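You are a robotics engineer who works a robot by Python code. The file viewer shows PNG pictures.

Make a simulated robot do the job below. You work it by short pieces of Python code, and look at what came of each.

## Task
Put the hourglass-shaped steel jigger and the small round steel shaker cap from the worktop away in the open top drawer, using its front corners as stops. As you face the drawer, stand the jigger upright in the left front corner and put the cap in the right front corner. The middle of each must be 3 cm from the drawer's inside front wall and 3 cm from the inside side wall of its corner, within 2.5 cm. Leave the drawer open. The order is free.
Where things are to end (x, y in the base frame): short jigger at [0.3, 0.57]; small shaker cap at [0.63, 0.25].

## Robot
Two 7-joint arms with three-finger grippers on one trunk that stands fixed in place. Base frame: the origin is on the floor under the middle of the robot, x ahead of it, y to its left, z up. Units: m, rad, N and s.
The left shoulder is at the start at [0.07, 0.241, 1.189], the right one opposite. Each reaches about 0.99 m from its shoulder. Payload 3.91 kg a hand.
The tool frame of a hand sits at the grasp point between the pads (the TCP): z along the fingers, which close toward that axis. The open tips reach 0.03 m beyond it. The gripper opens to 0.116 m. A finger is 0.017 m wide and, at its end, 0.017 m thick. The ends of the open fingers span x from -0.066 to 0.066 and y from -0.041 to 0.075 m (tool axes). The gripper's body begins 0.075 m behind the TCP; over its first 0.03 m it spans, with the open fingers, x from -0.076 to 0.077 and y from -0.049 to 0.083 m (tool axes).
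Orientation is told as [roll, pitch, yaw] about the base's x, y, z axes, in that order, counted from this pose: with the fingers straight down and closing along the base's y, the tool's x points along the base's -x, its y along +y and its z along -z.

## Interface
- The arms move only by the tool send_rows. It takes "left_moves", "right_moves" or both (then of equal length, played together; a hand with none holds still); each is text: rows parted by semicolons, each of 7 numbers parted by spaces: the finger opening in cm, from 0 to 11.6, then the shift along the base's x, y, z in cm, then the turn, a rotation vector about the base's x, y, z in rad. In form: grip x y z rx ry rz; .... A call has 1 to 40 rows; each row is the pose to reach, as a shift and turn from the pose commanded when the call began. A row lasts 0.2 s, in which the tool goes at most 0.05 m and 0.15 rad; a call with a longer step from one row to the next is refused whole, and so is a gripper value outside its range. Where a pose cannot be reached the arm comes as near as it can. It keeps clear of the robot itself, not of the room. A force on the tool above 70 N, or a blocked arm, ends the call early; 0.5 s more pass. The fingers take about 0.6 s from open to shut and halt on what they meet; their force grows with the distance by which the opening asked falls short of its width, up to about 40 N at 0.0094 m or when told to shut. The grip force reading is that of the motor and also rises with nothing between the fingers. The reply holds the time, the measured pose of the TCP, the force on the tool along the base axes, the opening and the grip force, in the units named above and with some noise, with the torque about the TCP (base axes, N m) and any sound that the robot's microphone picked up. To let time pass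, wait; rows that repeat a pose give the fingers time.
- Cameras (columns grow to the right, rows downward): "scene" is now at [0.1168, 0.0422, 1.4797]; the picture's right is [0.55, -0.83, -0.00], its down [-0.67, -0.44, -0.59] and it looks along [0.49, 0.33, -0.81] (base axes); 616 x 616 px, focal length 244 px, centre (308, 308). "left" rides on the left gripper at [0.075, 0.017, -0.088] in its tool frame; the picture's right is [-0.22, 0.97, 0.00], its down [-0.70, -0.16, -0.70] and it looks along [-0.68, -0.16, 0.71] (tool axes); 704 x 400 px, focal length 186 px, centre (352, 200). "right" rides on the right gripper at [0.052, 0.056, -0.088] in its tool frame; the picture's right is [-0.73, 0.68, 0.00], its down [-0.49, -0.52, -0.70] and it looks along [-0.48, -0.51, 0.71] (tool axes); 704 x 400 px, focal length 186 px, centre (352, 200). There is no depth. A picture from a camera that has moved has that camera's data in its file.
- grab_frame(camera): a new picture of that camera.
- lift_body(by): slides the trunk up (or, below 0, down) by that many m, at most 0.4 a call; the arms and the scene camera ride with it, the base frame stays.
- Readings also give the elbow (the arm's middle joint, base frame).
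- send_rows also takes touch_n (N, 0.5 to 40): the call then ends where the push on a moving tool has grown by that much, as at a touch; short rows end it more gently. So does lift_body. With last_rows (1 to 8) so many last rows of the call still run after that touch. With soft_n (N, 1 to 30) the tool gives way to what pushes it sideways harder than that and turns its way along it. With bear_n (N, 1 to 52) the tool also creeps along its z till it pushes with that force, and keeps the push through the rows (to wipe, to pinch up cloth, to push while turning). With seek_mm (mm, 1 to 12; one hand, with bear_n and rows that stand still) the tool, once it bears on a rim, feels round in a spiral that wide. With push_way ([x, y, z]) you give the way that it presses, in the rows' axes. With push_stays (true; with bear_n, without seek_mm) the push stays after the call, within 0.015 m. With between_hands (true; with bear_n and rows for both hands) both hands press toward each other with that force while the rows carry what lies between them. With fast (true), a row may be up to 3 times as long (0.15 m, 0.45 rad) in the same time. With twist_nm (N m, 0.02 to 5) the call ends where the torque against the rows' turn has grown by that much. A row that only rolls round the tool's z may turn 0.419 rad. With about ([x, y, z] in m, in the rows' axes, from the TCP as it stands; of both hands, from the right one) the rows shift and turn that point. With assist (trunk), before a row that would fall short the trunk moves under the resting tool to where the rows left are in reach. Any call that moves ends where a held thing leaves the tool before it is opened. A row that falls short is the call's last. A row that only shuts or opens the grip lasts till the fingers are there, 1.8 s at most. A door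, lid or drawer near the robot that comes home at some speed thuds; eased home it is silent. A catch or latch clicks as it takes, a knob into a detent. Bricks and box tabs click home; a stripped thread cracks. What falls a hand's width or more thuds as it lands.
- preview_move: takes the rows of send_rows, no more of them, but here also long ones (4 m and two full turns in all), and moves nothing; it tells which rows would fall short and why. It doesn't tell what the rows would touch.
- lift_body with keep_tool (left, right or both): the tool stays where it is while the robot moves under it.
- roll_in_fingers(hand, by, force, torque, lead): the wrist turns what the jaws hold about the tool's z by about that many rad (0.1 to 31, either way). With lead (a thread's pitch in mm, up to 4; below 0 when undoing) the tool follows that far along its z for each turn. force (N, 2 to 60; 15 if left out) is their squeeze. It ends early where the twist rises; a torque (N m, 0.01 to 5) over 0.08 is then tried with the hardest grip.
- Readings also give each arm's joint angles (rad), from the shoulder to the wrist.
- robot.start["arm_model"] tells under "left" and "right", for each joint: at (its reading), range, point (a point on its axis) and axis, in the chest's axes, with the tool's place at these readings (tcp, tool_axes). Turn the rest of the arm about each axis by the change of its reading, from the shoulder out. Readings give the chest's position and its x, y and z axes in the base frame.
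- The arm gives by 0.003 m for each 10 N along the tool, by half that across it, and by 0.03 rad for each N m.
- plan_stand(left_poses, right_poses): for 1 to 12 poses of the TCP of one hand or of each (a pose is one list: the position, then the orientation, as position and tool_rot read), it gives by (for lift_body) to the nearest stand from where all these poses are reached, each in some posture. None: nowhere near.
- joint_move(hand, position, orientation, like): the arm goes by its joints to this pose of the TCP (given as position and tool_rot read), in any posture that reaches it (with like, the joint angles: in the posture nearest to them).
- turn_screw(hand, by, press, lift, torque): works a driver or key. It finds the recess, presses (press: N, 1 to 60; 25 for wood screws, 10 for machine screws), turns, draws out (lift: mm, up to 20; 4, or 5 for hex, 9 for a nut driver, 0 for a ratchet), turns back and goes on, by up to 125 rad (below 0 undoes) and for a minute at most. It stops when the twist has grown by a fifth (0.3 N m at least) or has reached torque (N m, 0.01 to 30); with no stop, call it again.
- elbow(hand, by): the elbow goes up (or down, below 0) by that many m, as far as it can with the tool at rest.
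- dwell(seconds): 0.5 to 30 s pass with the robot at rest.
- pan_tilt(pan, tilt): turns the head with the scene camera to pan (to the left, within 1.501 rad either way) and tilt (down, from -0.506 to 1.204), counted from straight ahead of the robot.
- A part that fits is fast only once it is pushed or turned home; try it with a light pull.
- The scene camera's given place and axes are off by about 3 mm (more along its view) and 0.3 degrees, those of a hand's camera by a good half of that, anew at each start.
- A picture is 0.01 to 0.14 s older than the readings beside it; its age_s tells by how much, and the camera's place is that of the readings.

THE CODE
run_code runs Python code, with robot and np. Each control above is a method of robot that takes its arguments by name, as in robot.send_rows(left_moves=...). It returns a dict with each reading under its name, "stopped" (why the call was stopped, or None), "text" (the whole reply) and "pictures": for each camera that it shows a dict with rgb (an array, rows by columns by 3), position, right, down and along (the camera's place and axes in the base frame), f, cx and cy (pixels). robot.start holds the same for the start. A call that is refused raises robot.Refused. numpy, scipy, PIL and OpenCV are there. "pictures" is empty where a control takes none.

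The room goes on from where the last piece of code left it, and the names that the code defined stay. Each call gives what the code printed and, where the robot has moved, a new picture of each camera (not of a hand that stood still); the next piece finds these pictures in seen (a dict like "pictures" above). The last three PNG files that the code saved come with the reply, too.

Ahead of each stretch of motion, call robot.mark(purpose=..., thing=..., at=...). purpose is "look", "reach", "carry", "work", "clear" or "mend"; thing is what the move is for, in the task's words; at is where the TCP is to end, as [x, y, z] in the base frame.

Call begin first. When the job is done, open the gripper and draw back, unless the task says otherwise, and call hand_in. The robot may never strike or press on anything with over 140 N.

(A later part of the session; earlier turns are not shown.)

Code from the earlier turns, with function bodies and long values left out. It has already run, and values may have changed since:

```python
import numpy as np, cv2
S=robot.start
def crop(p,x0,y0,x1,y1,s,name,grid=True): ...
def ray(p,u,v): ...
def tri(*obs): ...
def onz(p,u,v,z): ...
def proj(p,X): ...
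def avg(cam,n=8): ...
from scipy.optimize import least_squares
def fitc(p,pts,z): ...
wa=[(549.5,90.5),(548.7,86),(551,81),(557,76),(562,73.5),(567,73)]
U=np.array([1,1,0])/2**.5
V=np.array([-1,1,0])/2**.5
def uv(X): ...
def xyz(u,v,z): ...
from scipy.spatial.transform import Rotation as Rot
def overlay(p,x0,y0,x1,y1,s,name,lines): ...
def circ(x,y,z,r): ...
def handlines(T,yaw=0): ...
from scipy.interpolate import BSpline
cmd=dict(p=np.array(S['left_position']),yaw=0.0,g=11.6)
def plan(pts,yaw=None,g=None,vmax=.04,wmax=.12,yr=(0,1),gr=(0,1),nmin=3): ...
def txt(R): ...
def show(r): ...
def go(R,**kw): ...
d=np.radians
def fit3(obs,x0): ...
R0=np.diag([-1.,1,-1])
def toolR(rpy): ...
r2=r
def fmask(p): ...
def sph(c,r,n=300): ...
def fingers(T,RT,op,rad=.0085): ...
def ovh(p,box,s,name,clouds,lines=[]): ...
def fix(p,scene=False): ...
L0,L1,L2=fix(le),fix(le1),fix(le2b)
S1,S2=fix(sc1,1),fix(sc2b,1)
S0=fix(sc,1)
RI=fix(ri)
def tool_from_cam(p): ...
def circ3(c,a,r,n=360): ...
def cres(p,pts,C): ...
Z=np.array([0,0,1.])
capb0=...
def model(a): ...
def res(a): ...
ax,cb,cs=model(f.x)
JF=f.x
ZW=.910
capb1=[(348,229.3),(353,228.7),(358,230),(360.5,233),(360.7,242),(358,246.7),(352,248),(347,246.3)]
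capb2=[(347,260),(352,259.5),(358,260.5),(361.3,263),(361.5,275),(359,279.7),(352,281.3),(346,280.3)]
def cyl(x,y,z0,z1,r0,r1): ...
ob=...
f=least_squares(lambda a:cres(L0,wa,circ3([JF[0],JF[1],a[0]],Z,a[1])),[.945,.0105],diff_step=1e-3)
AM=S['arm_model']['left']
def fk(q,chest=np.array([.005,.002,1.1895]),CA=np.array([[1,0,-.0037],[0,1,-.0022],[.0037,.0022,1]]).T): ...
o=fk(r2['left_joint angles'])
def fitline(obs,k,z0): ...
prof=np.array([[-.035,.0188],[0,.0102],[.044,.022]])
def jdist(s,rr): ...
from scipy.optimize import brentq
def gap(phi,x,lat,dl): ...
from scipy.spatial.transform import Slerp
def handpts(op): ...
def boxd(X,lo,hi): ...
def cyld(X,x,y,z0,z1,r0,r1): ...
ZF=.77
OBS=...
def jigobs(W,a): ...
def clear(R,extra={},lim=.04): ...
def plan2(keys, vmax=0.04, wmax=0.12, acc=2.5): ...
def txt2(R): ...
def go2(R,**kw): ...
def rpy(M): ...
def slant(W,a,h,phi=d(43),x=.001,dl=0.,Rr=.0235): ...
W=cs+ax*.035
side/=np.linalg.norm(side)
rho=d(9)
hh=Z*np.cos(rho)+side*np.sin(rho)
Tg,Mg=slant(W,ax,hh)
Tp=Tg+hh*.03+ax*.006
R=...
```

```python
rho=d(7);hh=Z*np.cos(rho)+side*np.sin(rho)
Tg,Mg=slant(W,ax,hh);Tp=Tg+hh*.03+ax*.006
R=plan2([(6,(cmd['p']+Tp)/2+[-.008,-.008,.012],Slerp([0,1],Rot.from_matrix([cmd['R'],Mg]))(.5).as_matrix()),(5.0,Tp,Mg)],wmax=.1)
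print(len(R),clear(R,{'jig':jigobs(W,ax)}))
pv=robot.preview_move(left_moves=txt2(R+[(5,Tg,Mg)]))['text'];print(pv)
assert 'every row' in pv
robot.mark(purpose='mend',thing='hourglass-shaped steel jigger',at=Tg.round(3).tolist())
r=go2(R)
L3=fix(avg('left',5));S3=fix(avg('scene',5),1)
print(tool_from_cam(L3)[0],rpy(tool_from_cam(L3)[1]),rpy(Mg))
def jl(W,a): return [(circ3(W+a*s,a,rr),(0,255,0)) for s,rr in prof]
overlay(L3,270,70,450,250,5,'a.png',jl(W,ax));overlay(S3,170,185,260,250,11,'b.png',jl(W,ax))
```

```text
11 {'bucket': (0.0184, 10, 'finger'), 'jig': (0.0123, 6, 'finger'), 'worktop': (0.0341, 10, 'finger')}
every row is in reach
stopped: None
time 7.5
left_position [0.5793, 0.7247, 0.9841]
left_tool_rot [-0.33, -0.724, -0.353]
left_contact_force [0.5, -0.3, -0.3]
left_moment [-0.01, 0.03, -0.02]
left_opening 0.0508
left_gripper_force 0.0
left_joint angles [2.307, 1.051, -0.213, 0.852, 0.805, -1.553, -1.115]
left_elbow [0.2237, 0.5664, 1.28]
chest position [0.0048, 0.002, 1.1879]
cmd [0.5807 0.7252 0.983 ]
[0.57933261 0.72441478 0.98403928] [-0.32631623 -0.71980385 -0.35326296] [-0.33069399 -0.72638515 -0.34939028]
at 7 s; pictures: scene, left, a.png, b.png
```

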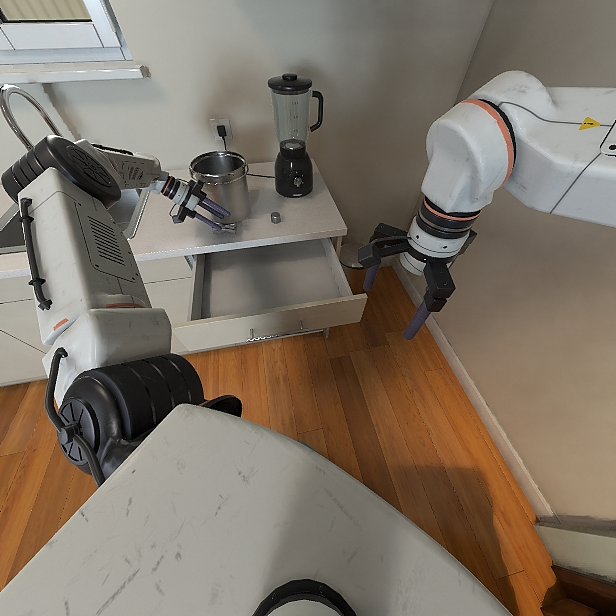

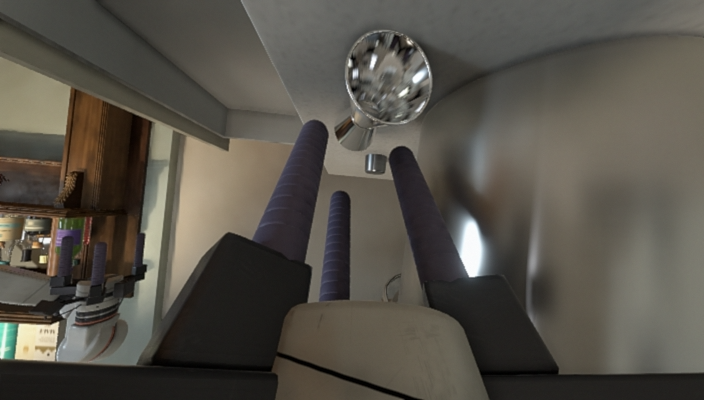

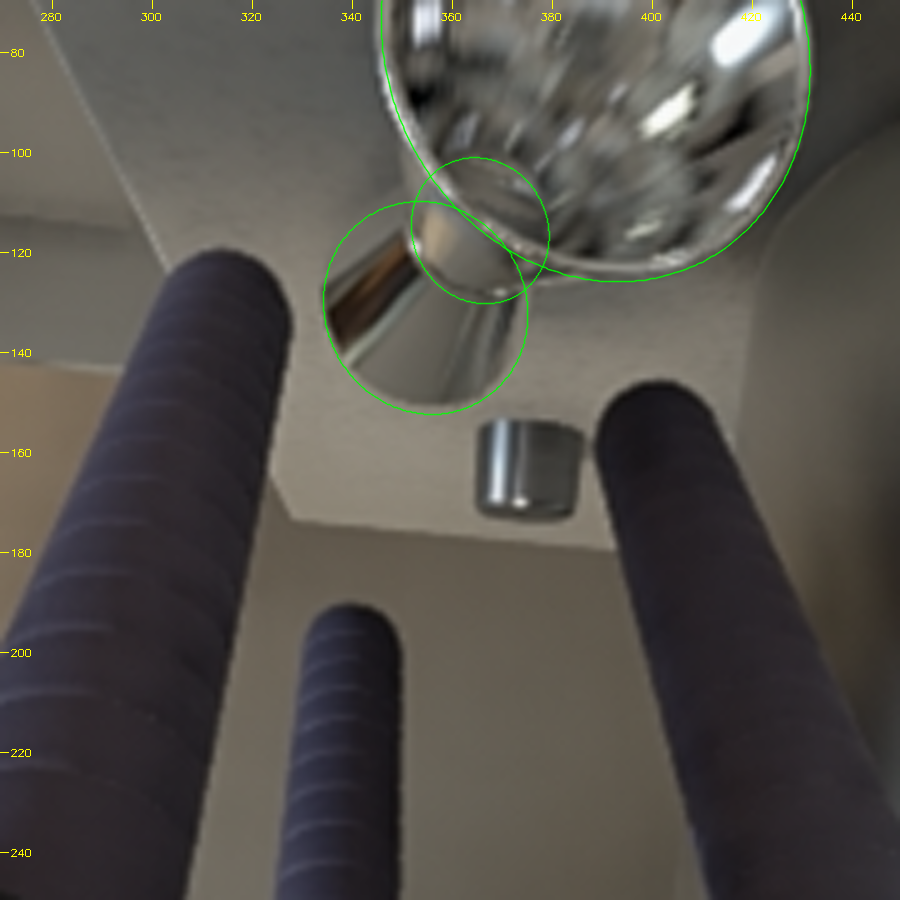

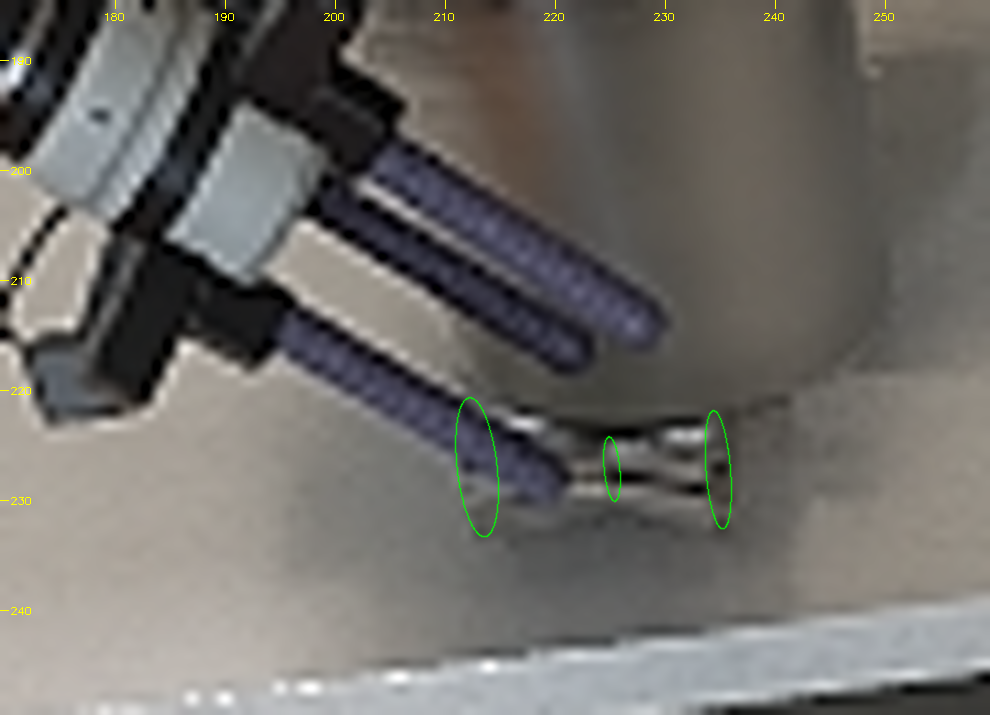

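```python
robot.mark(purpose='mend',thing='hourglass-shaped steel jigger',at=Tg.round(3).tolist())
Tc=Tg+[.001,.0005,-.0012]
R=plan2([(4.5,Tc,Mg)],vmax=.01)
R+=[(g,Tc,Mg) for g in (3.9,3.4,2.9,2.4)]
r=go2(R,touch_n=8)
L4=fix(avg('left',5));S4=fix(avg('scene',5),1)
print(tool_from_cam(L4)[0],Tg)
overlay(L4,270,80,470,280,5,'a.png',jl(W,ax));overlay(S4,170,190,260,255,11,'b.png',jl(W,ax))
```

```text
stopped: None
time 10.7
left_position [0.5873, 0.7218, 0.9523]
left_tool_rot [-0.335, -0.725, -0.35]
left_contact_force [-1.1, 0.1, 1.9]
left_moment [-0.01, 0.03, -0.02]
left_opening 0.0265
left_gripper_force 10.3
left_joint angles [2.168, 1.058, -0.124, 0.803, 0.834, -1.545, -1.147]
left_elbow [0.2368, 0.5644, 1.2628]
chest position [0.0048, 0.0018, 1.1879]
cmd [0.5882 0.723  0.9517]
[0.58617921 0.7222141  0.95438344] [0.58720754 0.7224797  0.95293982]
at 11 s; pictures: scene, left, a.png, b.png
```

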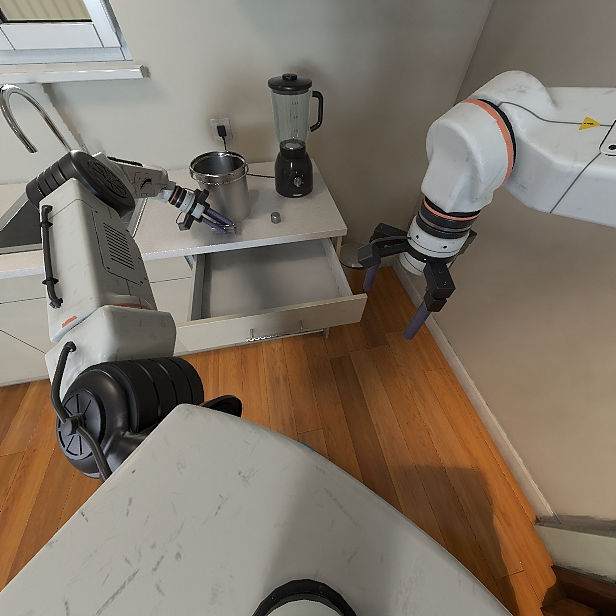

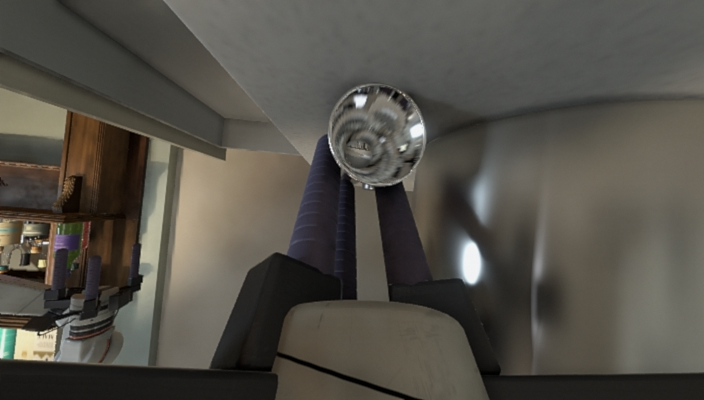

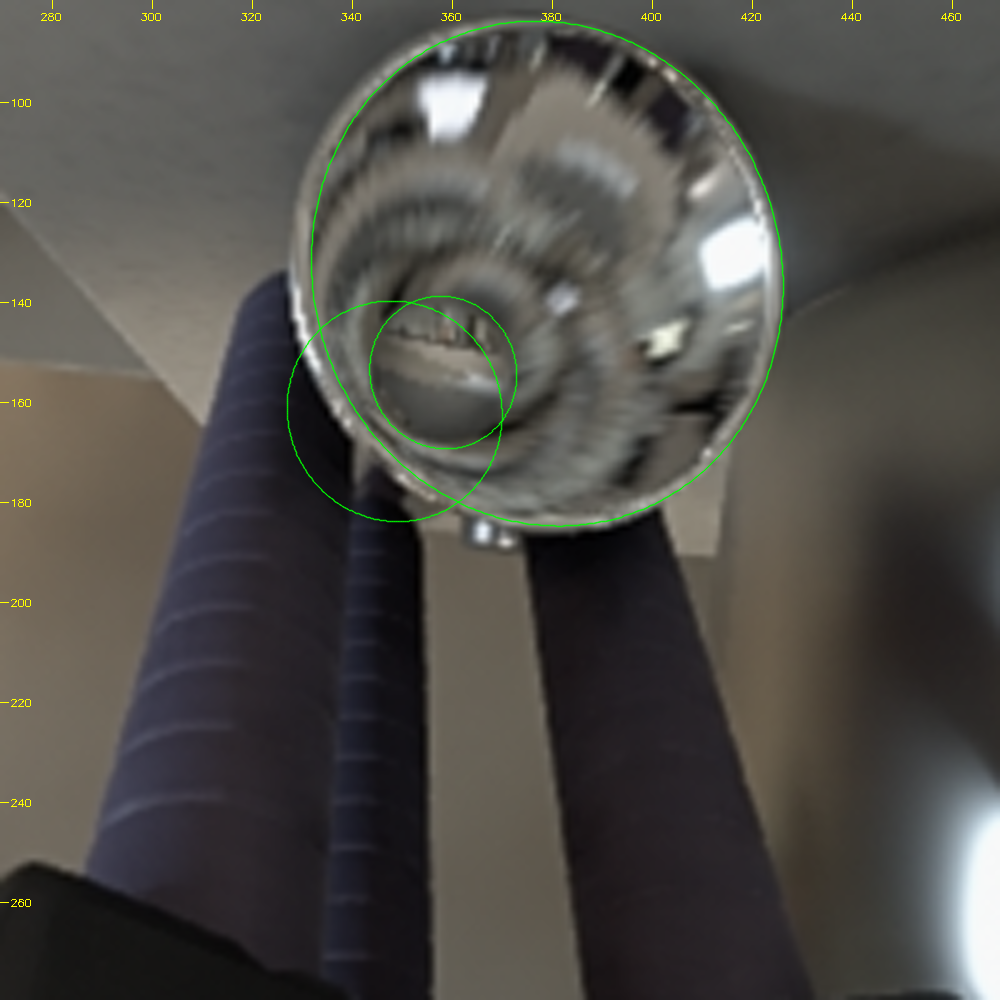

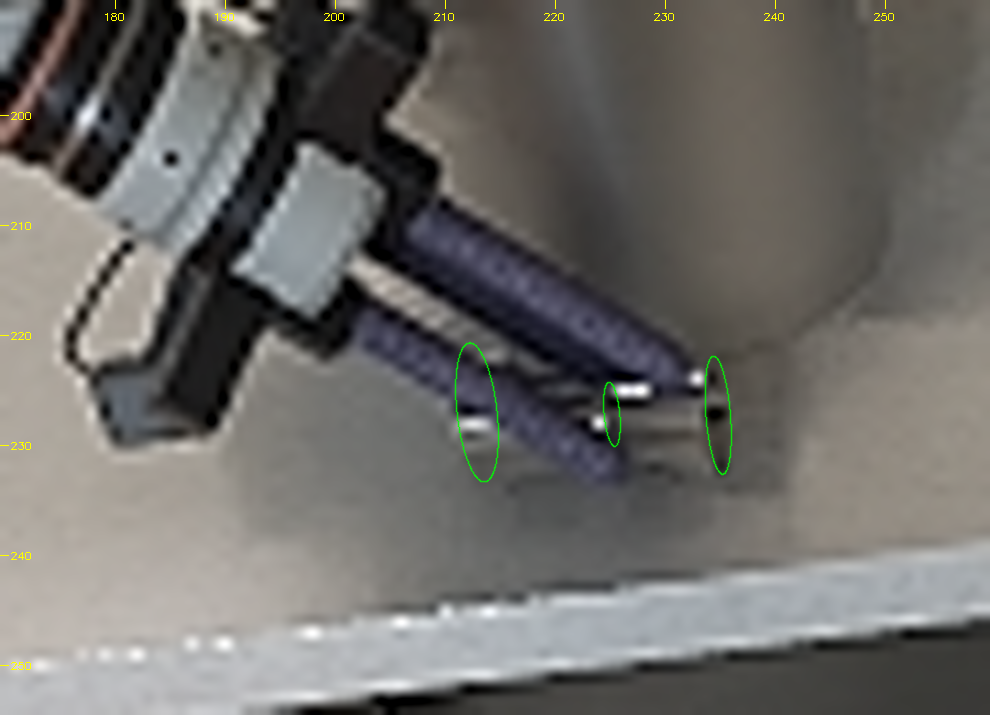

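```python
robot.mark(purpose='carry',thing='hourglass-shaped steel jigger',at=[.332,.565,.813])
R=[(2.1,cmd['p'],Mg)]+plan2([(2.1,cmd['p']+[-.002,-.002,.022],Mg),(2.1,cmd['p']+[-.014,-.012,.035],Mg)],vmax=.015)
R=[(2.1,x,M) for g,x,M in R]
r=go2(R)
L5=fix(avg('left',5));S5=fix(avg('scene',5),1)
T5,M5=tool_from_cam(L5);Wtool=Mg.T@(W-Tg);atool=Mg.T@ax
overlay(L5,290,60,450,220,6,'a.png',jl(T5+M5@Wtool,M5@atool));overlay(S5,165,185,255,250,11,'b.png',jl(T5+M5@Wtool,M5@atool))
```

```text
stopped: None
time 12.4
left_position [0.5723, 0.7105, 0.9869]
left_tool_rot [-0.336, -0.724, -0.348]
left_contact_force [-0.3, -0.4, -1.0]
left_moment [0.03, 0.0, 0.03]
left_opening 0.0257
left_gripper_force 21.6
left_joint angles [2.41, 1.037, -0.297, 0.958, 0.782, -1.494, -1.15]
left_elbow [0.212, 0.5627, 1.3036]
chest position [0.0049, 0.0018, 1.1884]
cmd [0.5742 0.711  0.9867]
at 12 s; pictures: scene, left, a.png, b.png
```

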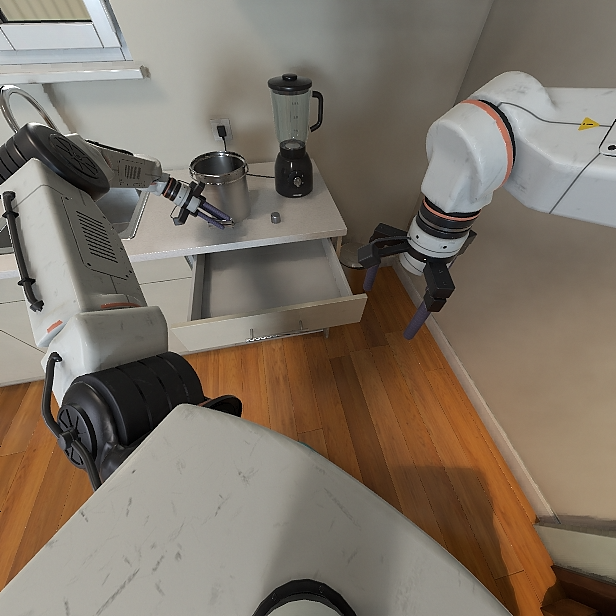

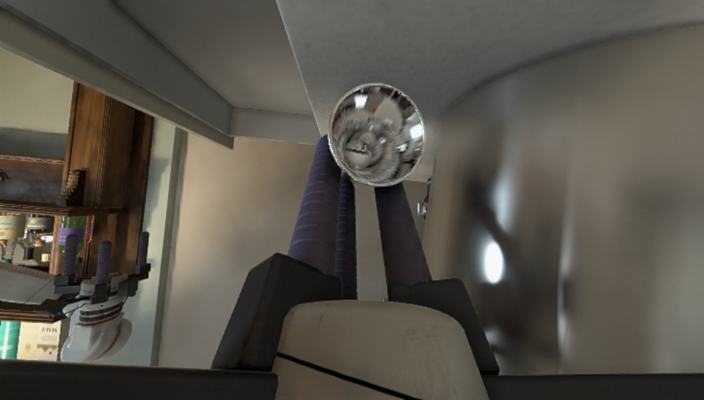

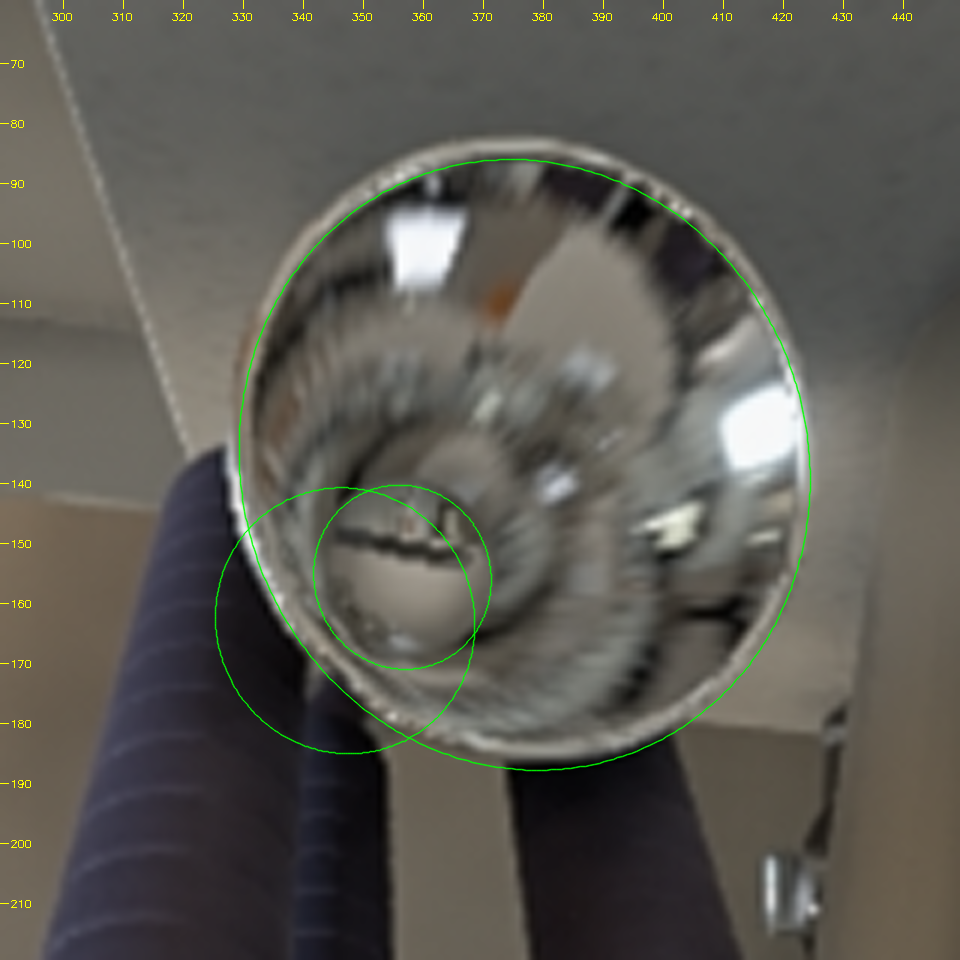

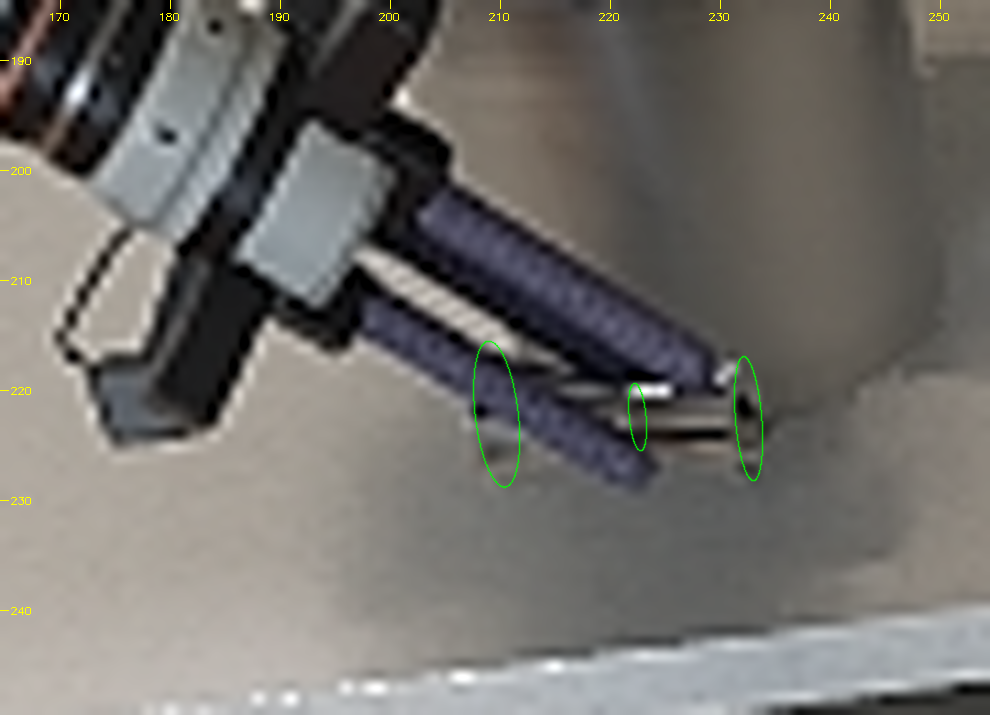

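```python
hp=np.array([np.cos(d(-4)),np.sin(d(-4)),0])
Wt=xyz(.617,.185,ZF+.035);Tt,Mt=slant(Wt,Z,hp)
sl=Slerp([0,1],Rot.from_matrix([Mg,Mt]));SM=lambda t:sl(t).as_matrix()
Ta=Tt+[.016,0,.032]
R=plan2([(2.1,np.array([.49,.645,1.0]),SM(.15)),(2.1,np.array([.385,.567,.955]),SM(1)),(2.1,Ta,Mt)],vmax=.035,wmax=.12)
def jigclear(R):
    out={}
    C=np.concatenate([circ3(Wtool+atool*s,atool,rr,30) for s,rr in prof])
    for i,(g,x,M) in enumerate(R):
        for k,f in OBS.items():
            v=f(x+C@M.T).min()
            if v<out.get(k,(.04,))[0]: out[k]=(round(v,4),i)
    return out
print(len(R),clear(R),jigclear(R))
pv=robot.preview_move(left_moves=txt2(R+[(2.1,Tt,Mt)]))['text'];print(pv)
c={**clear(R)};assert 'every row' in pv and min(v[0] for v in c.values())>.012
robot.mark(purpose='carry',thing='hourglass-shaped steel jigger',at=Tt.round(3).tolist())
r=go2(R)
L6=fix(avg('left',5));S6=fix(avg('scene',5),1)
T6,M6=tool_from_cam(L6);print(T6,rpy(M6),rpy(Mt))
def dl_():
    c=(255,255,0);Ls=[]
    for z in (ZF,.846):
        Ls+=[([xyz(.585,.217,z),xyz(.585,-.295,z)],c),([xyz(.585,.217,z),xyz(.9,.217,z)],c),([xyz(.585,-.295,z),xyz(.9,-.295,z)],c)]
    Ls+=[([xyz(.5703,.26,.8764),xyz(.5703,-.338,.8764)],(255,0,0)),([xyz(.5536,.26,.8764),xyz(.5536,-.338,.8764)],(255,0,0))]
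    return Ls
overlay(L6,0,0,704,400,2,'a.png',jl(T6+M6@Wtool,M6@atool)+dl_());overlay(S6,160,230,320,350,6,'b.png',jl(T6+M6@Wtool,M6@atool))
```

```text
19 {'bucket': (0.0295, 0, 'rail'), 'front': (0.023, 18, 'finger'), 'left': (0.0247, 18, 'finger'), 'panel': (0.0375, 18, 'finger'), 'floor': (0.0382, 18, 'finger')} {'worktop': (np.float64(0.0341), 0), 'front': (np.float64(0.0246), 18), 'left': (np.float64(0.0246), 18), 'panel': (np.float64(0.0362), 18), 'floor': (np.float64(0.032), 18)}
every row is in reach
stopped: None
time 17.4
left_position [0.3418, 0.5652, 0.8447]
left_tool_rot [0.435, 0.634, 0.596]
left_contact_force [-0.4, -0.3, -0.3]
left_moment [-0.04, -0.02, -0.01]
left_opening 0.0257
left_gripper_force 22.1
left_joint angles [1.913, 0.056, -0.763, 1.693, 0.632, -1.223, -0.052]
left_elbow [0.4258, 0.2835, 1.2895]
chest position [0.0039, 0.0018, 1.1872]
cmd [0.3439 0.5655 0.8454]
[0.34245853 0.56409248 0.84600721] [0.43542653 0.63618017 0.59682434] [0.43629115 0.63183675 0.59844741]
at 17 s; pictures: scene, left, a.png, b.png
```

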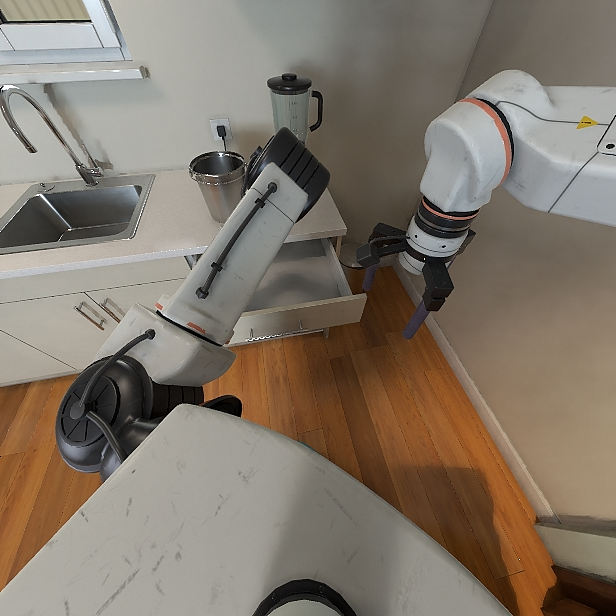

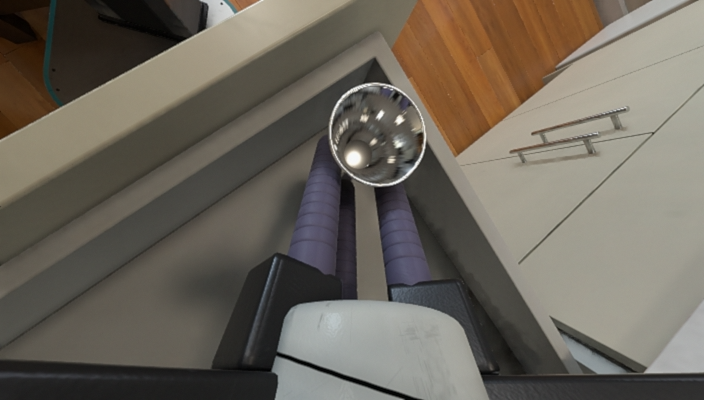

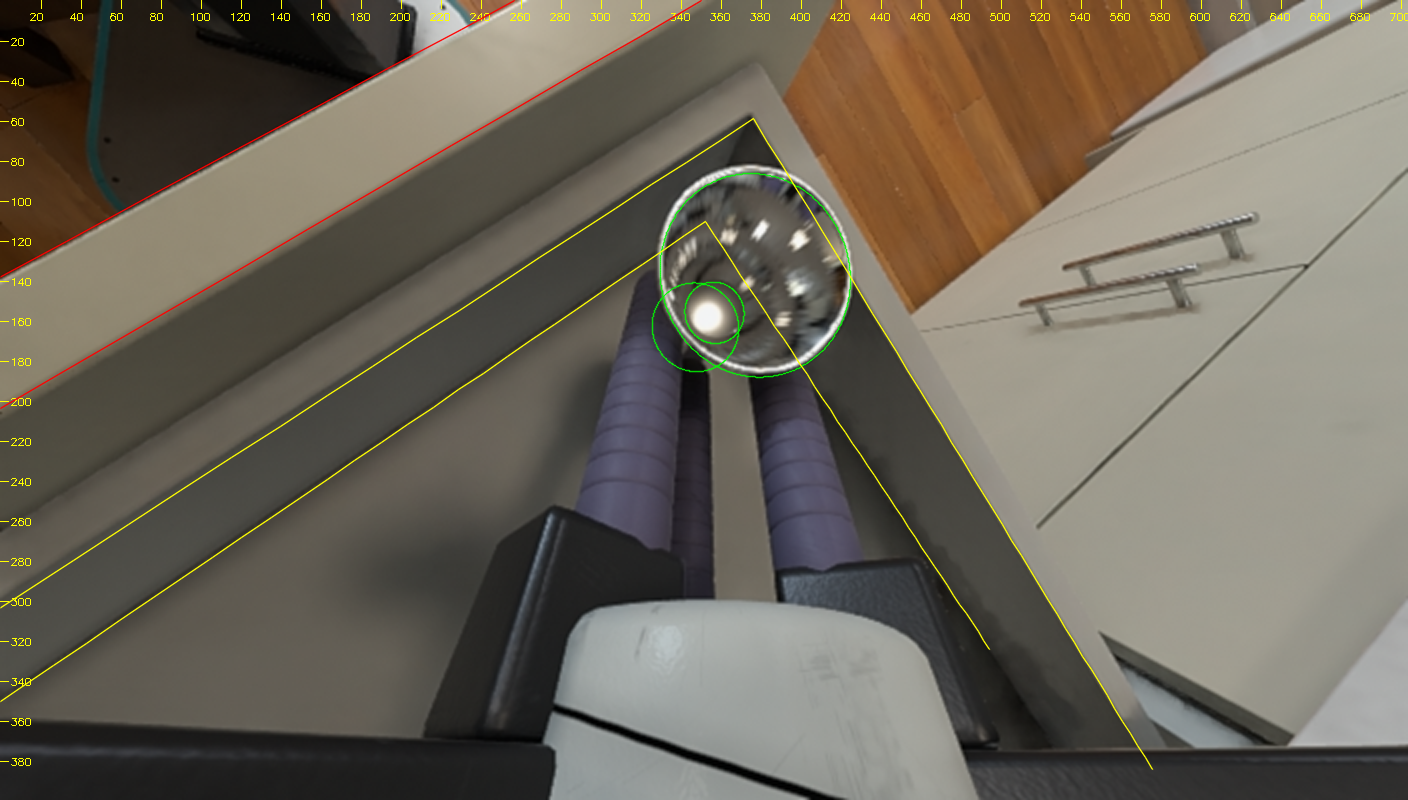

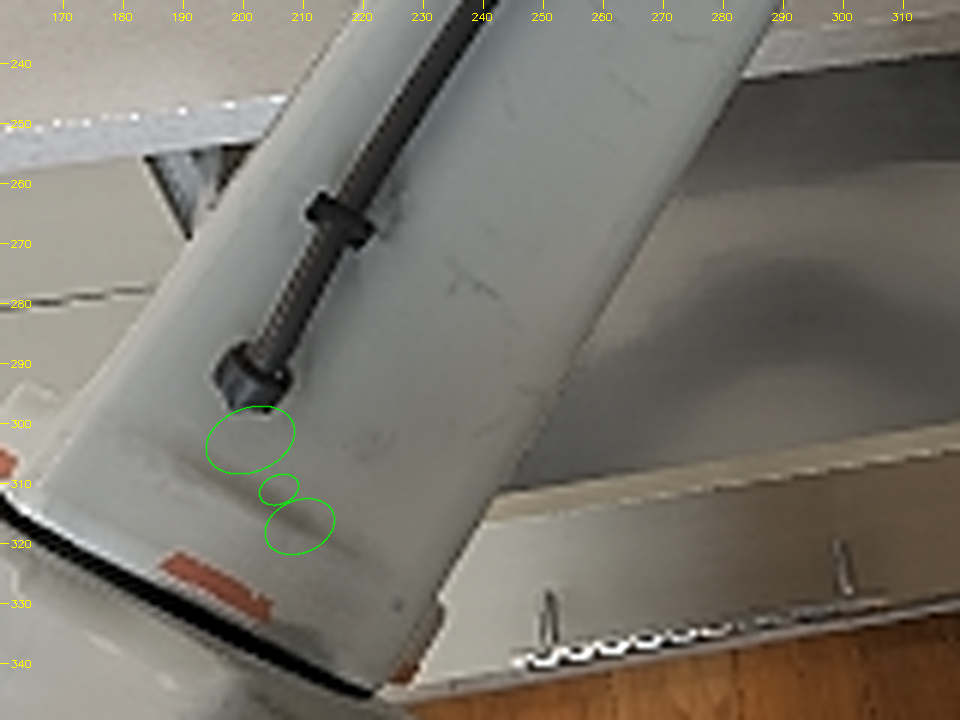

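```python
robot.mark(purpose='carry',thing='hourglass-shaped steel jigger',at=Tt.round(3).tolist())
Te=Tt+[.0015,.0008,0]
R=[(2.1,Te+o,Mt) for o in ([.012,0,.029],[.005,0,.022],[.001,0,.014],[0,0,.008],[0,0,.004],[0,0,.0015],[0,0,-.0005],[0,0,-.002],[0,0,-.0035])]
r=go2(R,touch_n=3)
L7=fix(avg('left',5));T7,M7=tool_from_cam(L7);print(T7,Tt,'base',uv(T7+M7@(Wtool-atool*.035)))
overlay(L7,250,0,510,260,4,'a.png',jl(T7+M7@Wtool,M7@atool)+dl_())
```

```text
stopped: stopped in row 9 (left hand): the force on the tool changed by as much as was asked; the commanded pose now lies on the row's line, as far along as the tool got
time 20.4
left_position [0.3267, 0.5649, 0.8111]
left_tool_rot [0.435, 0.634, 0.596]
left_contact_force [0.1, 0.0, 1.7]
left_moment [-0.04, 0.04, 0.03]
left_opening 0.0257
left_gripper_force 22.1
left_joint angles [1.854, 0.087, -0.731, 1.684, 0.623, -1.148, -0.072]
left_elbow [0.4316, 0.295, 1.2646]
chest position [0.0037, 0.0016, 1.1872]
cmd [0.3267 0.5649 0.8111]
[0.32669474 0.56646359 0.81060452] [0.32794028 0.56552837 0.81339262] base [0.6166 0.1866 0.7673]
at 20 s; pictures: scene, left, a.png
```

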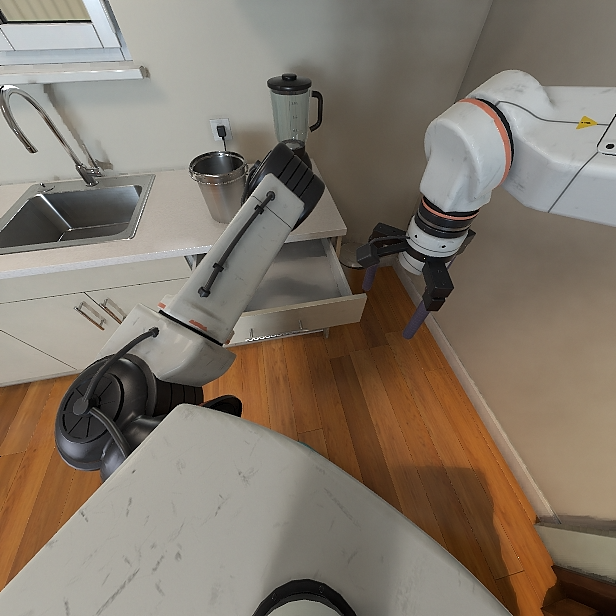

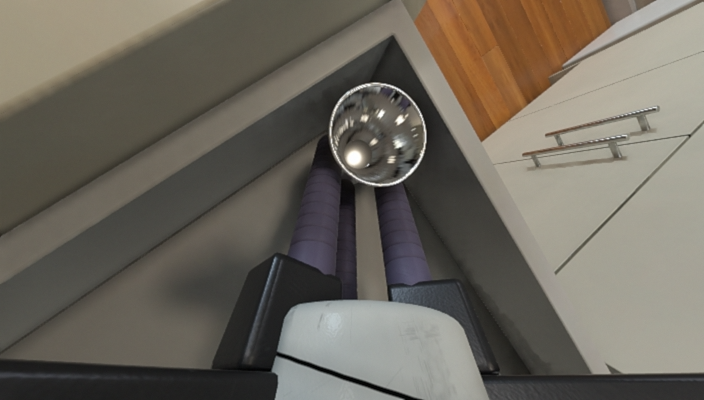

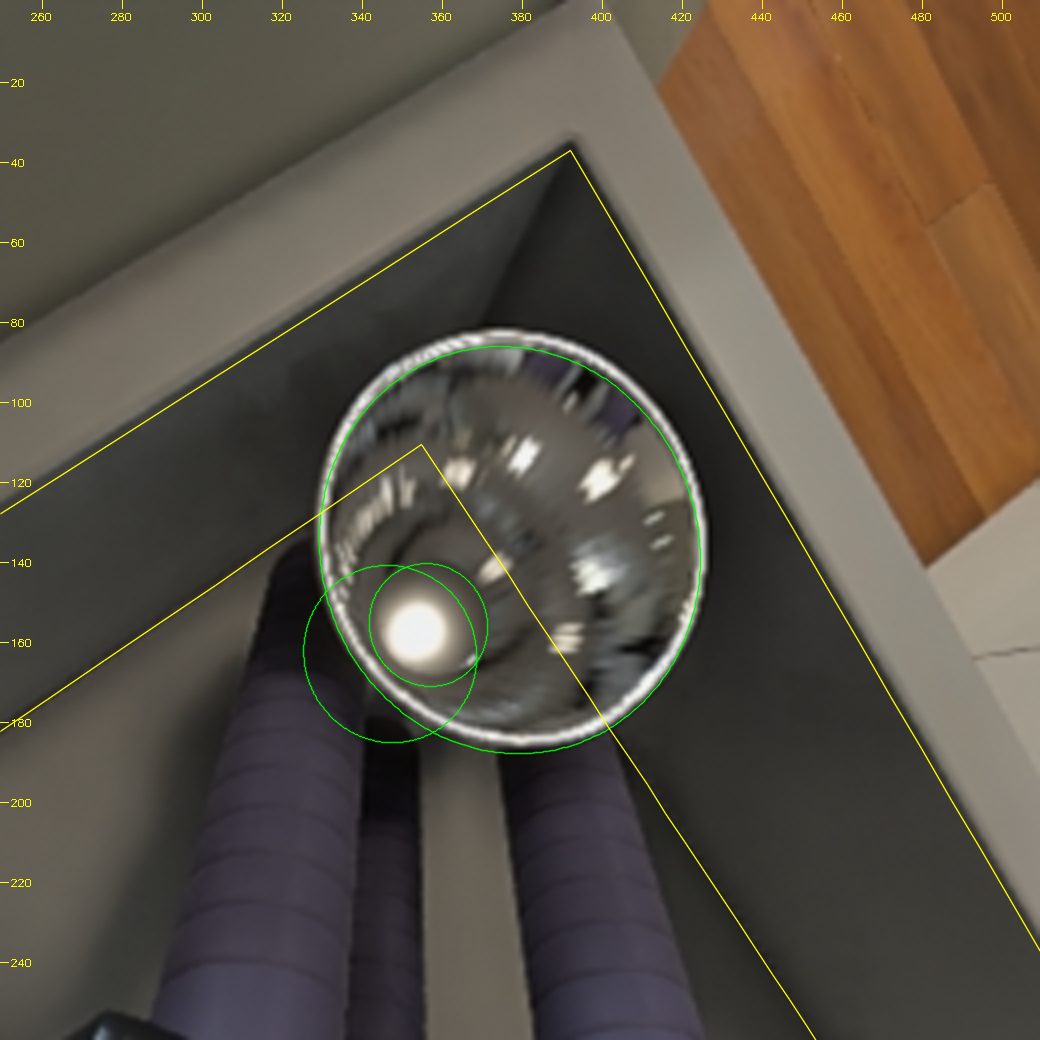

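```python
ZF=.768
cmd.update(p=np.array([Te[0],Te[1],.811]),R=Mt)
Wj=cmd['p']+Mt@Wtool+[0,0,.0005]
def capgrasp(c,yaw,lean,laz,h=.015):
    M=Rot.from_rotvec(np.cross(Z,[np.cos(laz),np.sin(laz),0])*lean).as_matrix()@toolR([0,0,yaw])
    return np.array(c)+Z*h-M[:,2]*.0215,M
C0=np.array([.7553,.6128,.91])
capobs=lambda X:cyld(X,C0[0],C0[1],.91,.938,.018,.017)
p0=cmd['p']
Rout=[(2.9,p0,Mt),(3.4,p0+[0,0,.0005],Mt),(3.7,p0+hp*.002+Z*.0015,Mt),(4.1,p0+hp*.009+Z*.004,Mt),(4.5,p0+hp*.024+Z*.009,Mt),(4.9,p0+hp*.046+Z*.02,Mt)]
for q in Rout: print(clear([q],{'jig':jigobs(Wj,Z)},.02))
for ln in (5,7,9):
    Tc,Mc=capgrasp(C0,d(70),d(ln),d(215))
    print(ln,Tc,clear([(5.6,Tc,Mc)],{'cap':capobs},.08),robot.plan_stand(left_poses=[[*Tc,*rpy(Mc)]])['text'],robot.preview_move(left_moves=txt2([Rout[-1],(5.6,np.array([.5,.57,1.0]),Mc),(5.6,Tc-Mc[:,2]*.05,Mc),(5.6,Tc,Mc)]))['text'])
for yw,ln in ((-58,0),(-58,5),(-55,7)):
    Tq,Mq=capgrasp(xyz(.618,-.262,ZF),d(yw),d(ln),d(85));print(yw,ln,Tq,clear([(3.4,Tq,Mq)]),clear([(4.4,Tq,Mq)]))
```

```text
{'front': (0.0097, 0, 'finger'), 'left': (0.0105, 0, 'finger'), 'floor': (0.0031, 0, 'finger'), 'jig': (-0.0, 0, 'finger')}
{'front': (0.0075, 0, 'finger'), 'left': (0.0084, 0, 'finger'), 'floor': (0.0019, 0, 'finger'), 'jig': (0.0013, 0, 'finger')}
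{'front': (0.0075, 0, 'finger'), 'left': (0.0086, 0, 'finger'), 'floor': (0.0019, 0, 'finger'), 'jig': (0.0025, 0, 'finger')}
{'front': (0.0103, 0, 'finger'), 'left': (0.0122, 0, 'finger'), 'floor': (0.003, 0, 'finger'), 'jig': (0.0051, 0, 'finger')}
{'front': (0.0183, 0, 'finger'), 'floor': (0.0066, 0, 'finger'), 'jig': (0.0112, 0, 'finger')}
{'floor': (0.0163, 0, 'finger')}
5 [0.75376503 0.6117252  0.94641819] {'worktop': (0.0047, 0, 'finger'), 'bucket': (0.0542, 0, 'rail'), 'cap': (0.0099, 0, 'finger')} by: None every row is in reach
7 [0.75315367 0.61129712 0.94633974] {'worktop': (0.0039, 0, 'finger'), 'bucket': (0.0575, 0, 'rail'), 'cap': (0.0096, 0, 'finger')} by: None every row is in reach
9 [0.75254491 0.61087087 0.9462353 ] {'worktop': (0.0032, 0, 'finger'), 'bucket': (0.0609, 0, 'rail'), 'cap': (0.0092, 0, 'finger')} by: None every row is in reach
-58 0 [0.62225397 0.25173001 0.8045    ] {'panel': (0.0061, 0, 'rail'), 'front': (0.0071, 0, 'finger'), 'right': (0.0059, 0, 'finger'), 'floor': (0.0065, 0, 'finger')} {'panel': (0.0061, 0, 'rail'), 'front': (0.0037, 0, 'finger'), 'right': (0.0022, 0, 'finger'), 'floor': (0.0065, 0, 'finger')}
-58 5 [0.62241728 0.25359673 0.80441819] {'panel': (0.0116, 0, 'rail'), 'front': (0.0072, 0, 'finger'), 'right': (0.0059, 0, 'finger'), 'floor': (0.0052, 0, 'finger')} {'panel': (0.0116, 0, 'rail'), 'front': (0.0038, 0, 'finger'), 'right': (0.0023, 0, 'finger'), 'floor': (0.0049, 0, 'finger')}
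-55 7 [0.62248233 0.25434023 0.80433974] {'panel': (0.0145, 0, 'rail'), 'front': (0.0083, 0, 'finger'), 'right': (0.0051, 0, 'finger'), 'floor': (0.0045, 0, 'finger')} {'panel': (0.0145, 0, 'rail'), 'front': (0.0051, 0, 'finger'), 'right': (0.0013, 0, 'finger'), 'floor': (0.0041, 0, 'finger')}
at 20 s; pictures: scene
```

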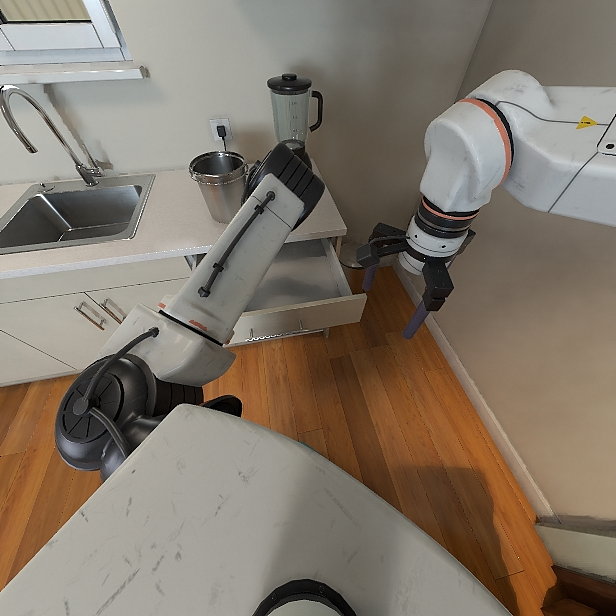

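```python
R=[(3.4,p0,Mt),(3.7,p0+hp*.002+Z*.0018,Mt),(4.1,p0+hp*.008+Z*.004,Mt),(4.5,p0+hp*.02+Z*.008,Mt),(4.9,p0+hp*.038+Z*.016,Mt),(5.3,p0+hp*.052+Z*.032,Mt)]
print(clear(R,{'jig':jigobs(Wj,Z)}))
robot.mark(purpose='clear',thing='hourglass-shaped steel jigger',at=R[-1][1].round(3).tolist())
r=go2(R)
L8=fix(avg('left',5))
overlay(L8,250,0,510,260,4,'a.png',jl(Wj,Z)+dl_());print(Wj,uv(Wj))
```

```text
{'panel': (0.022, 1, 'finger'), 'front': (0.0075, 1, 'finger'), 'left': (0.0084, 0, 'finger'), 'floor': (0.0014, 0, 'finger'), 'jig': (0.0013, 0, 'finger')}
stopped: None
time 22.3
left_position [0.3786, 0.5633, 0.844]
left_tool_rot [0.432, 0.636, 0.595]
left_contact_force [0.5, 0.3, -0.2]
left_moment [0.01, 0.0, 0.01]
left_opening 0.0527
left_gripper_force 0.1
left_joint angles [1.895, 0.073, -0.731, 1.578, 0.639, -1.321, 0.04]
left_elbow [0.4281, 0.2909, 1.284]
chest position [0.0039, 0.0017, 1.1871]
cmd [0.3813 0.5627 0.843 ]
[0.30697013 0.56789964 0.80310738] [0.6186 0.1845 0.8031]
at 22 s; pictures: scene, left, a.png
```

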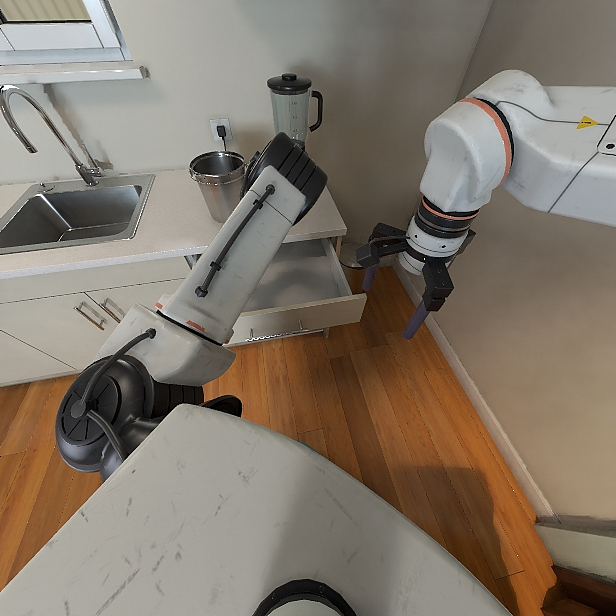

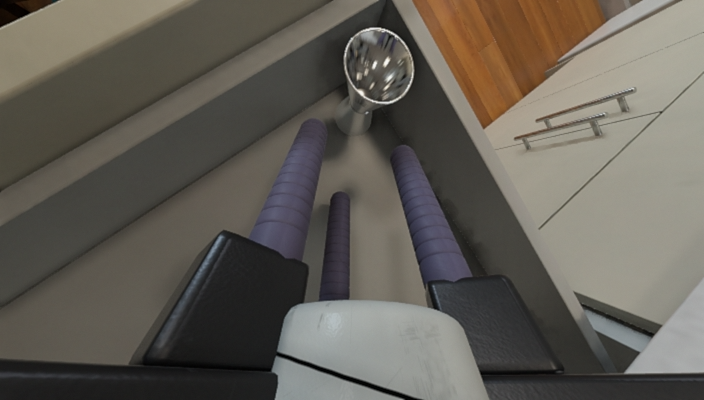

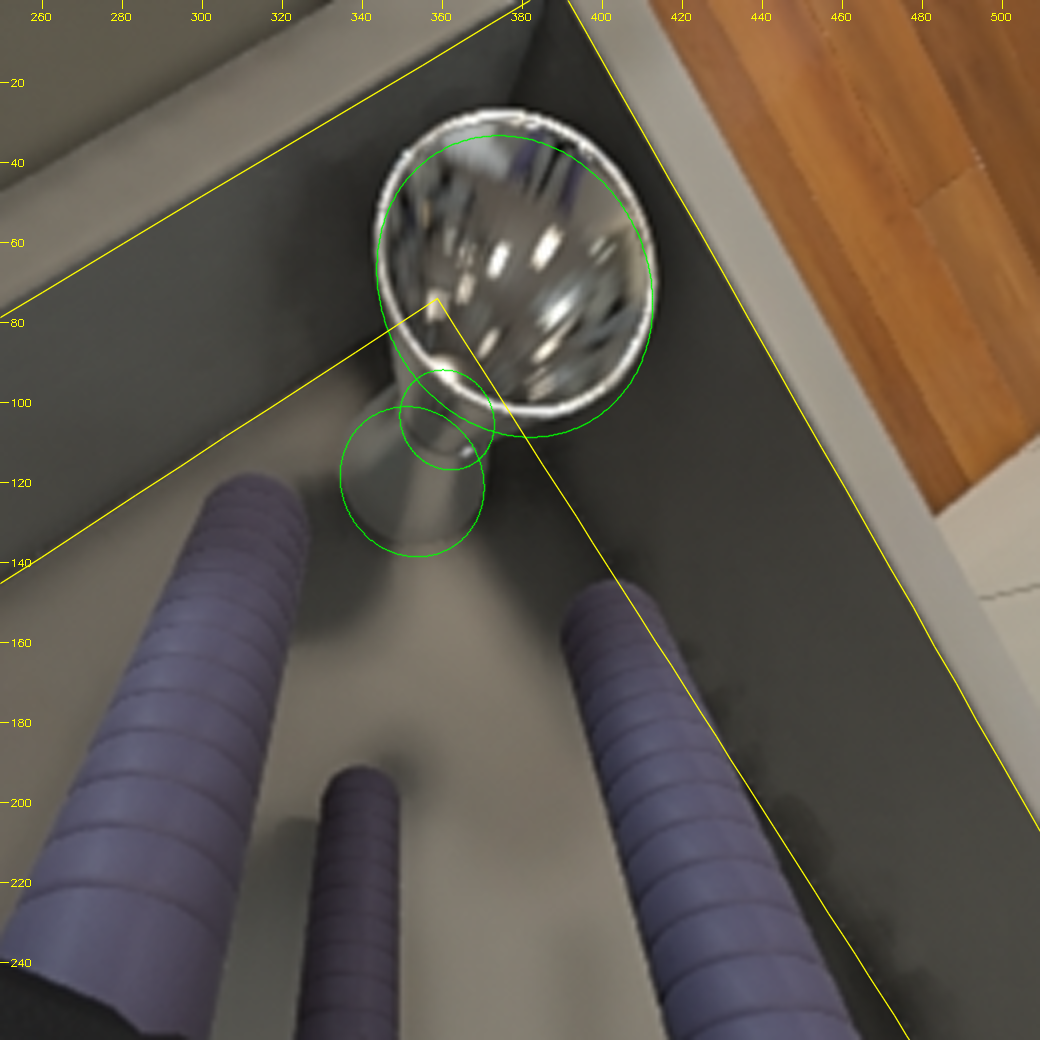

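```python
Wj=np.array([.303,.568,.803])
Tc,Mc=capgrasp(C0,d(66),d(7),d(215));Tcp=Tc-Mc[:,2]*.045
sl=Slerp([0,1],Rot.from_matrix([Mt,Mc]))
R=plan2([(5.6,np.array([.45,.55,.975]),SM(.35)),(6,np.array([.71,.57,1.03]),SM(1)),(6,Tcp,Mc)],vmax=.042)
c=clear(R,{'jig':jigobs(Wj,Z),'cap':capobs},.06);print(len(R),c)
pv=robot.preview_move(left_moves=txt2(R+[(6,Tc,Mc)]))['text'];print(pv)
assert 'every row' in pv and min(v[0] for v in c.values())>.015
robot.mark(purpose='reach',thing='small round steel shaker cap',at=Tc.round(3).tolist())
r=go2(R)
L9=fix(avg('left',5));S9=fix(avg('scene',5),1);print(tool_from_cam(L9)[0])
def cl(c,a=Z): return [(circ3(c,a,.0179),(0,255,0)),(circ3(c+a*.028,a,.0166),(0,255,0))]
overlay(L9,290,80,430,220,7,'a.png',cl(C0));overlay(S9,180,150,330,330,5,'b.png',cl(C0))
```

```text
14 {'panel': (0.0497, 0, 'finger'), 'front': (0.0352, 0, 'finger'), 'left': (0.0426, 0, 'finger'), 'floor': (0.0339, 0, 'finger'), 'jig': (0.0315, 0, 'finger'), 'cap': (0.0297, 13, 'finger'), 'worktop': (0.0487, 13, 'finger'), 'bucket': (0.052, 13, 'rail')}
every row is in reach
stopped: None
time 26.3
left_position [0.7486, 0.6077, 0.9927]
left_tool_rot [-0.061, -0.107, 1.156]
left_contact_force [1.1, -0.4, -0.5]
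left_moment [-0.03, 0.01, 0.03]
left_opening 0.0589
left_gripper_force 0.1
left_joint angles [1.911, 0.267, -0.742, 0.688, 1.049, -1.436, 0.876]
left_elbow [0.4127, 0.3606, 1.2853]
chest position [0.0051, 0.0012, 1.1877]
cmd [0.7487 0.6082 0.991 ]
[0.74638922 0.60675124 0.99213441]
at 26 s; pictures: scene, left, a.png, b.png
```

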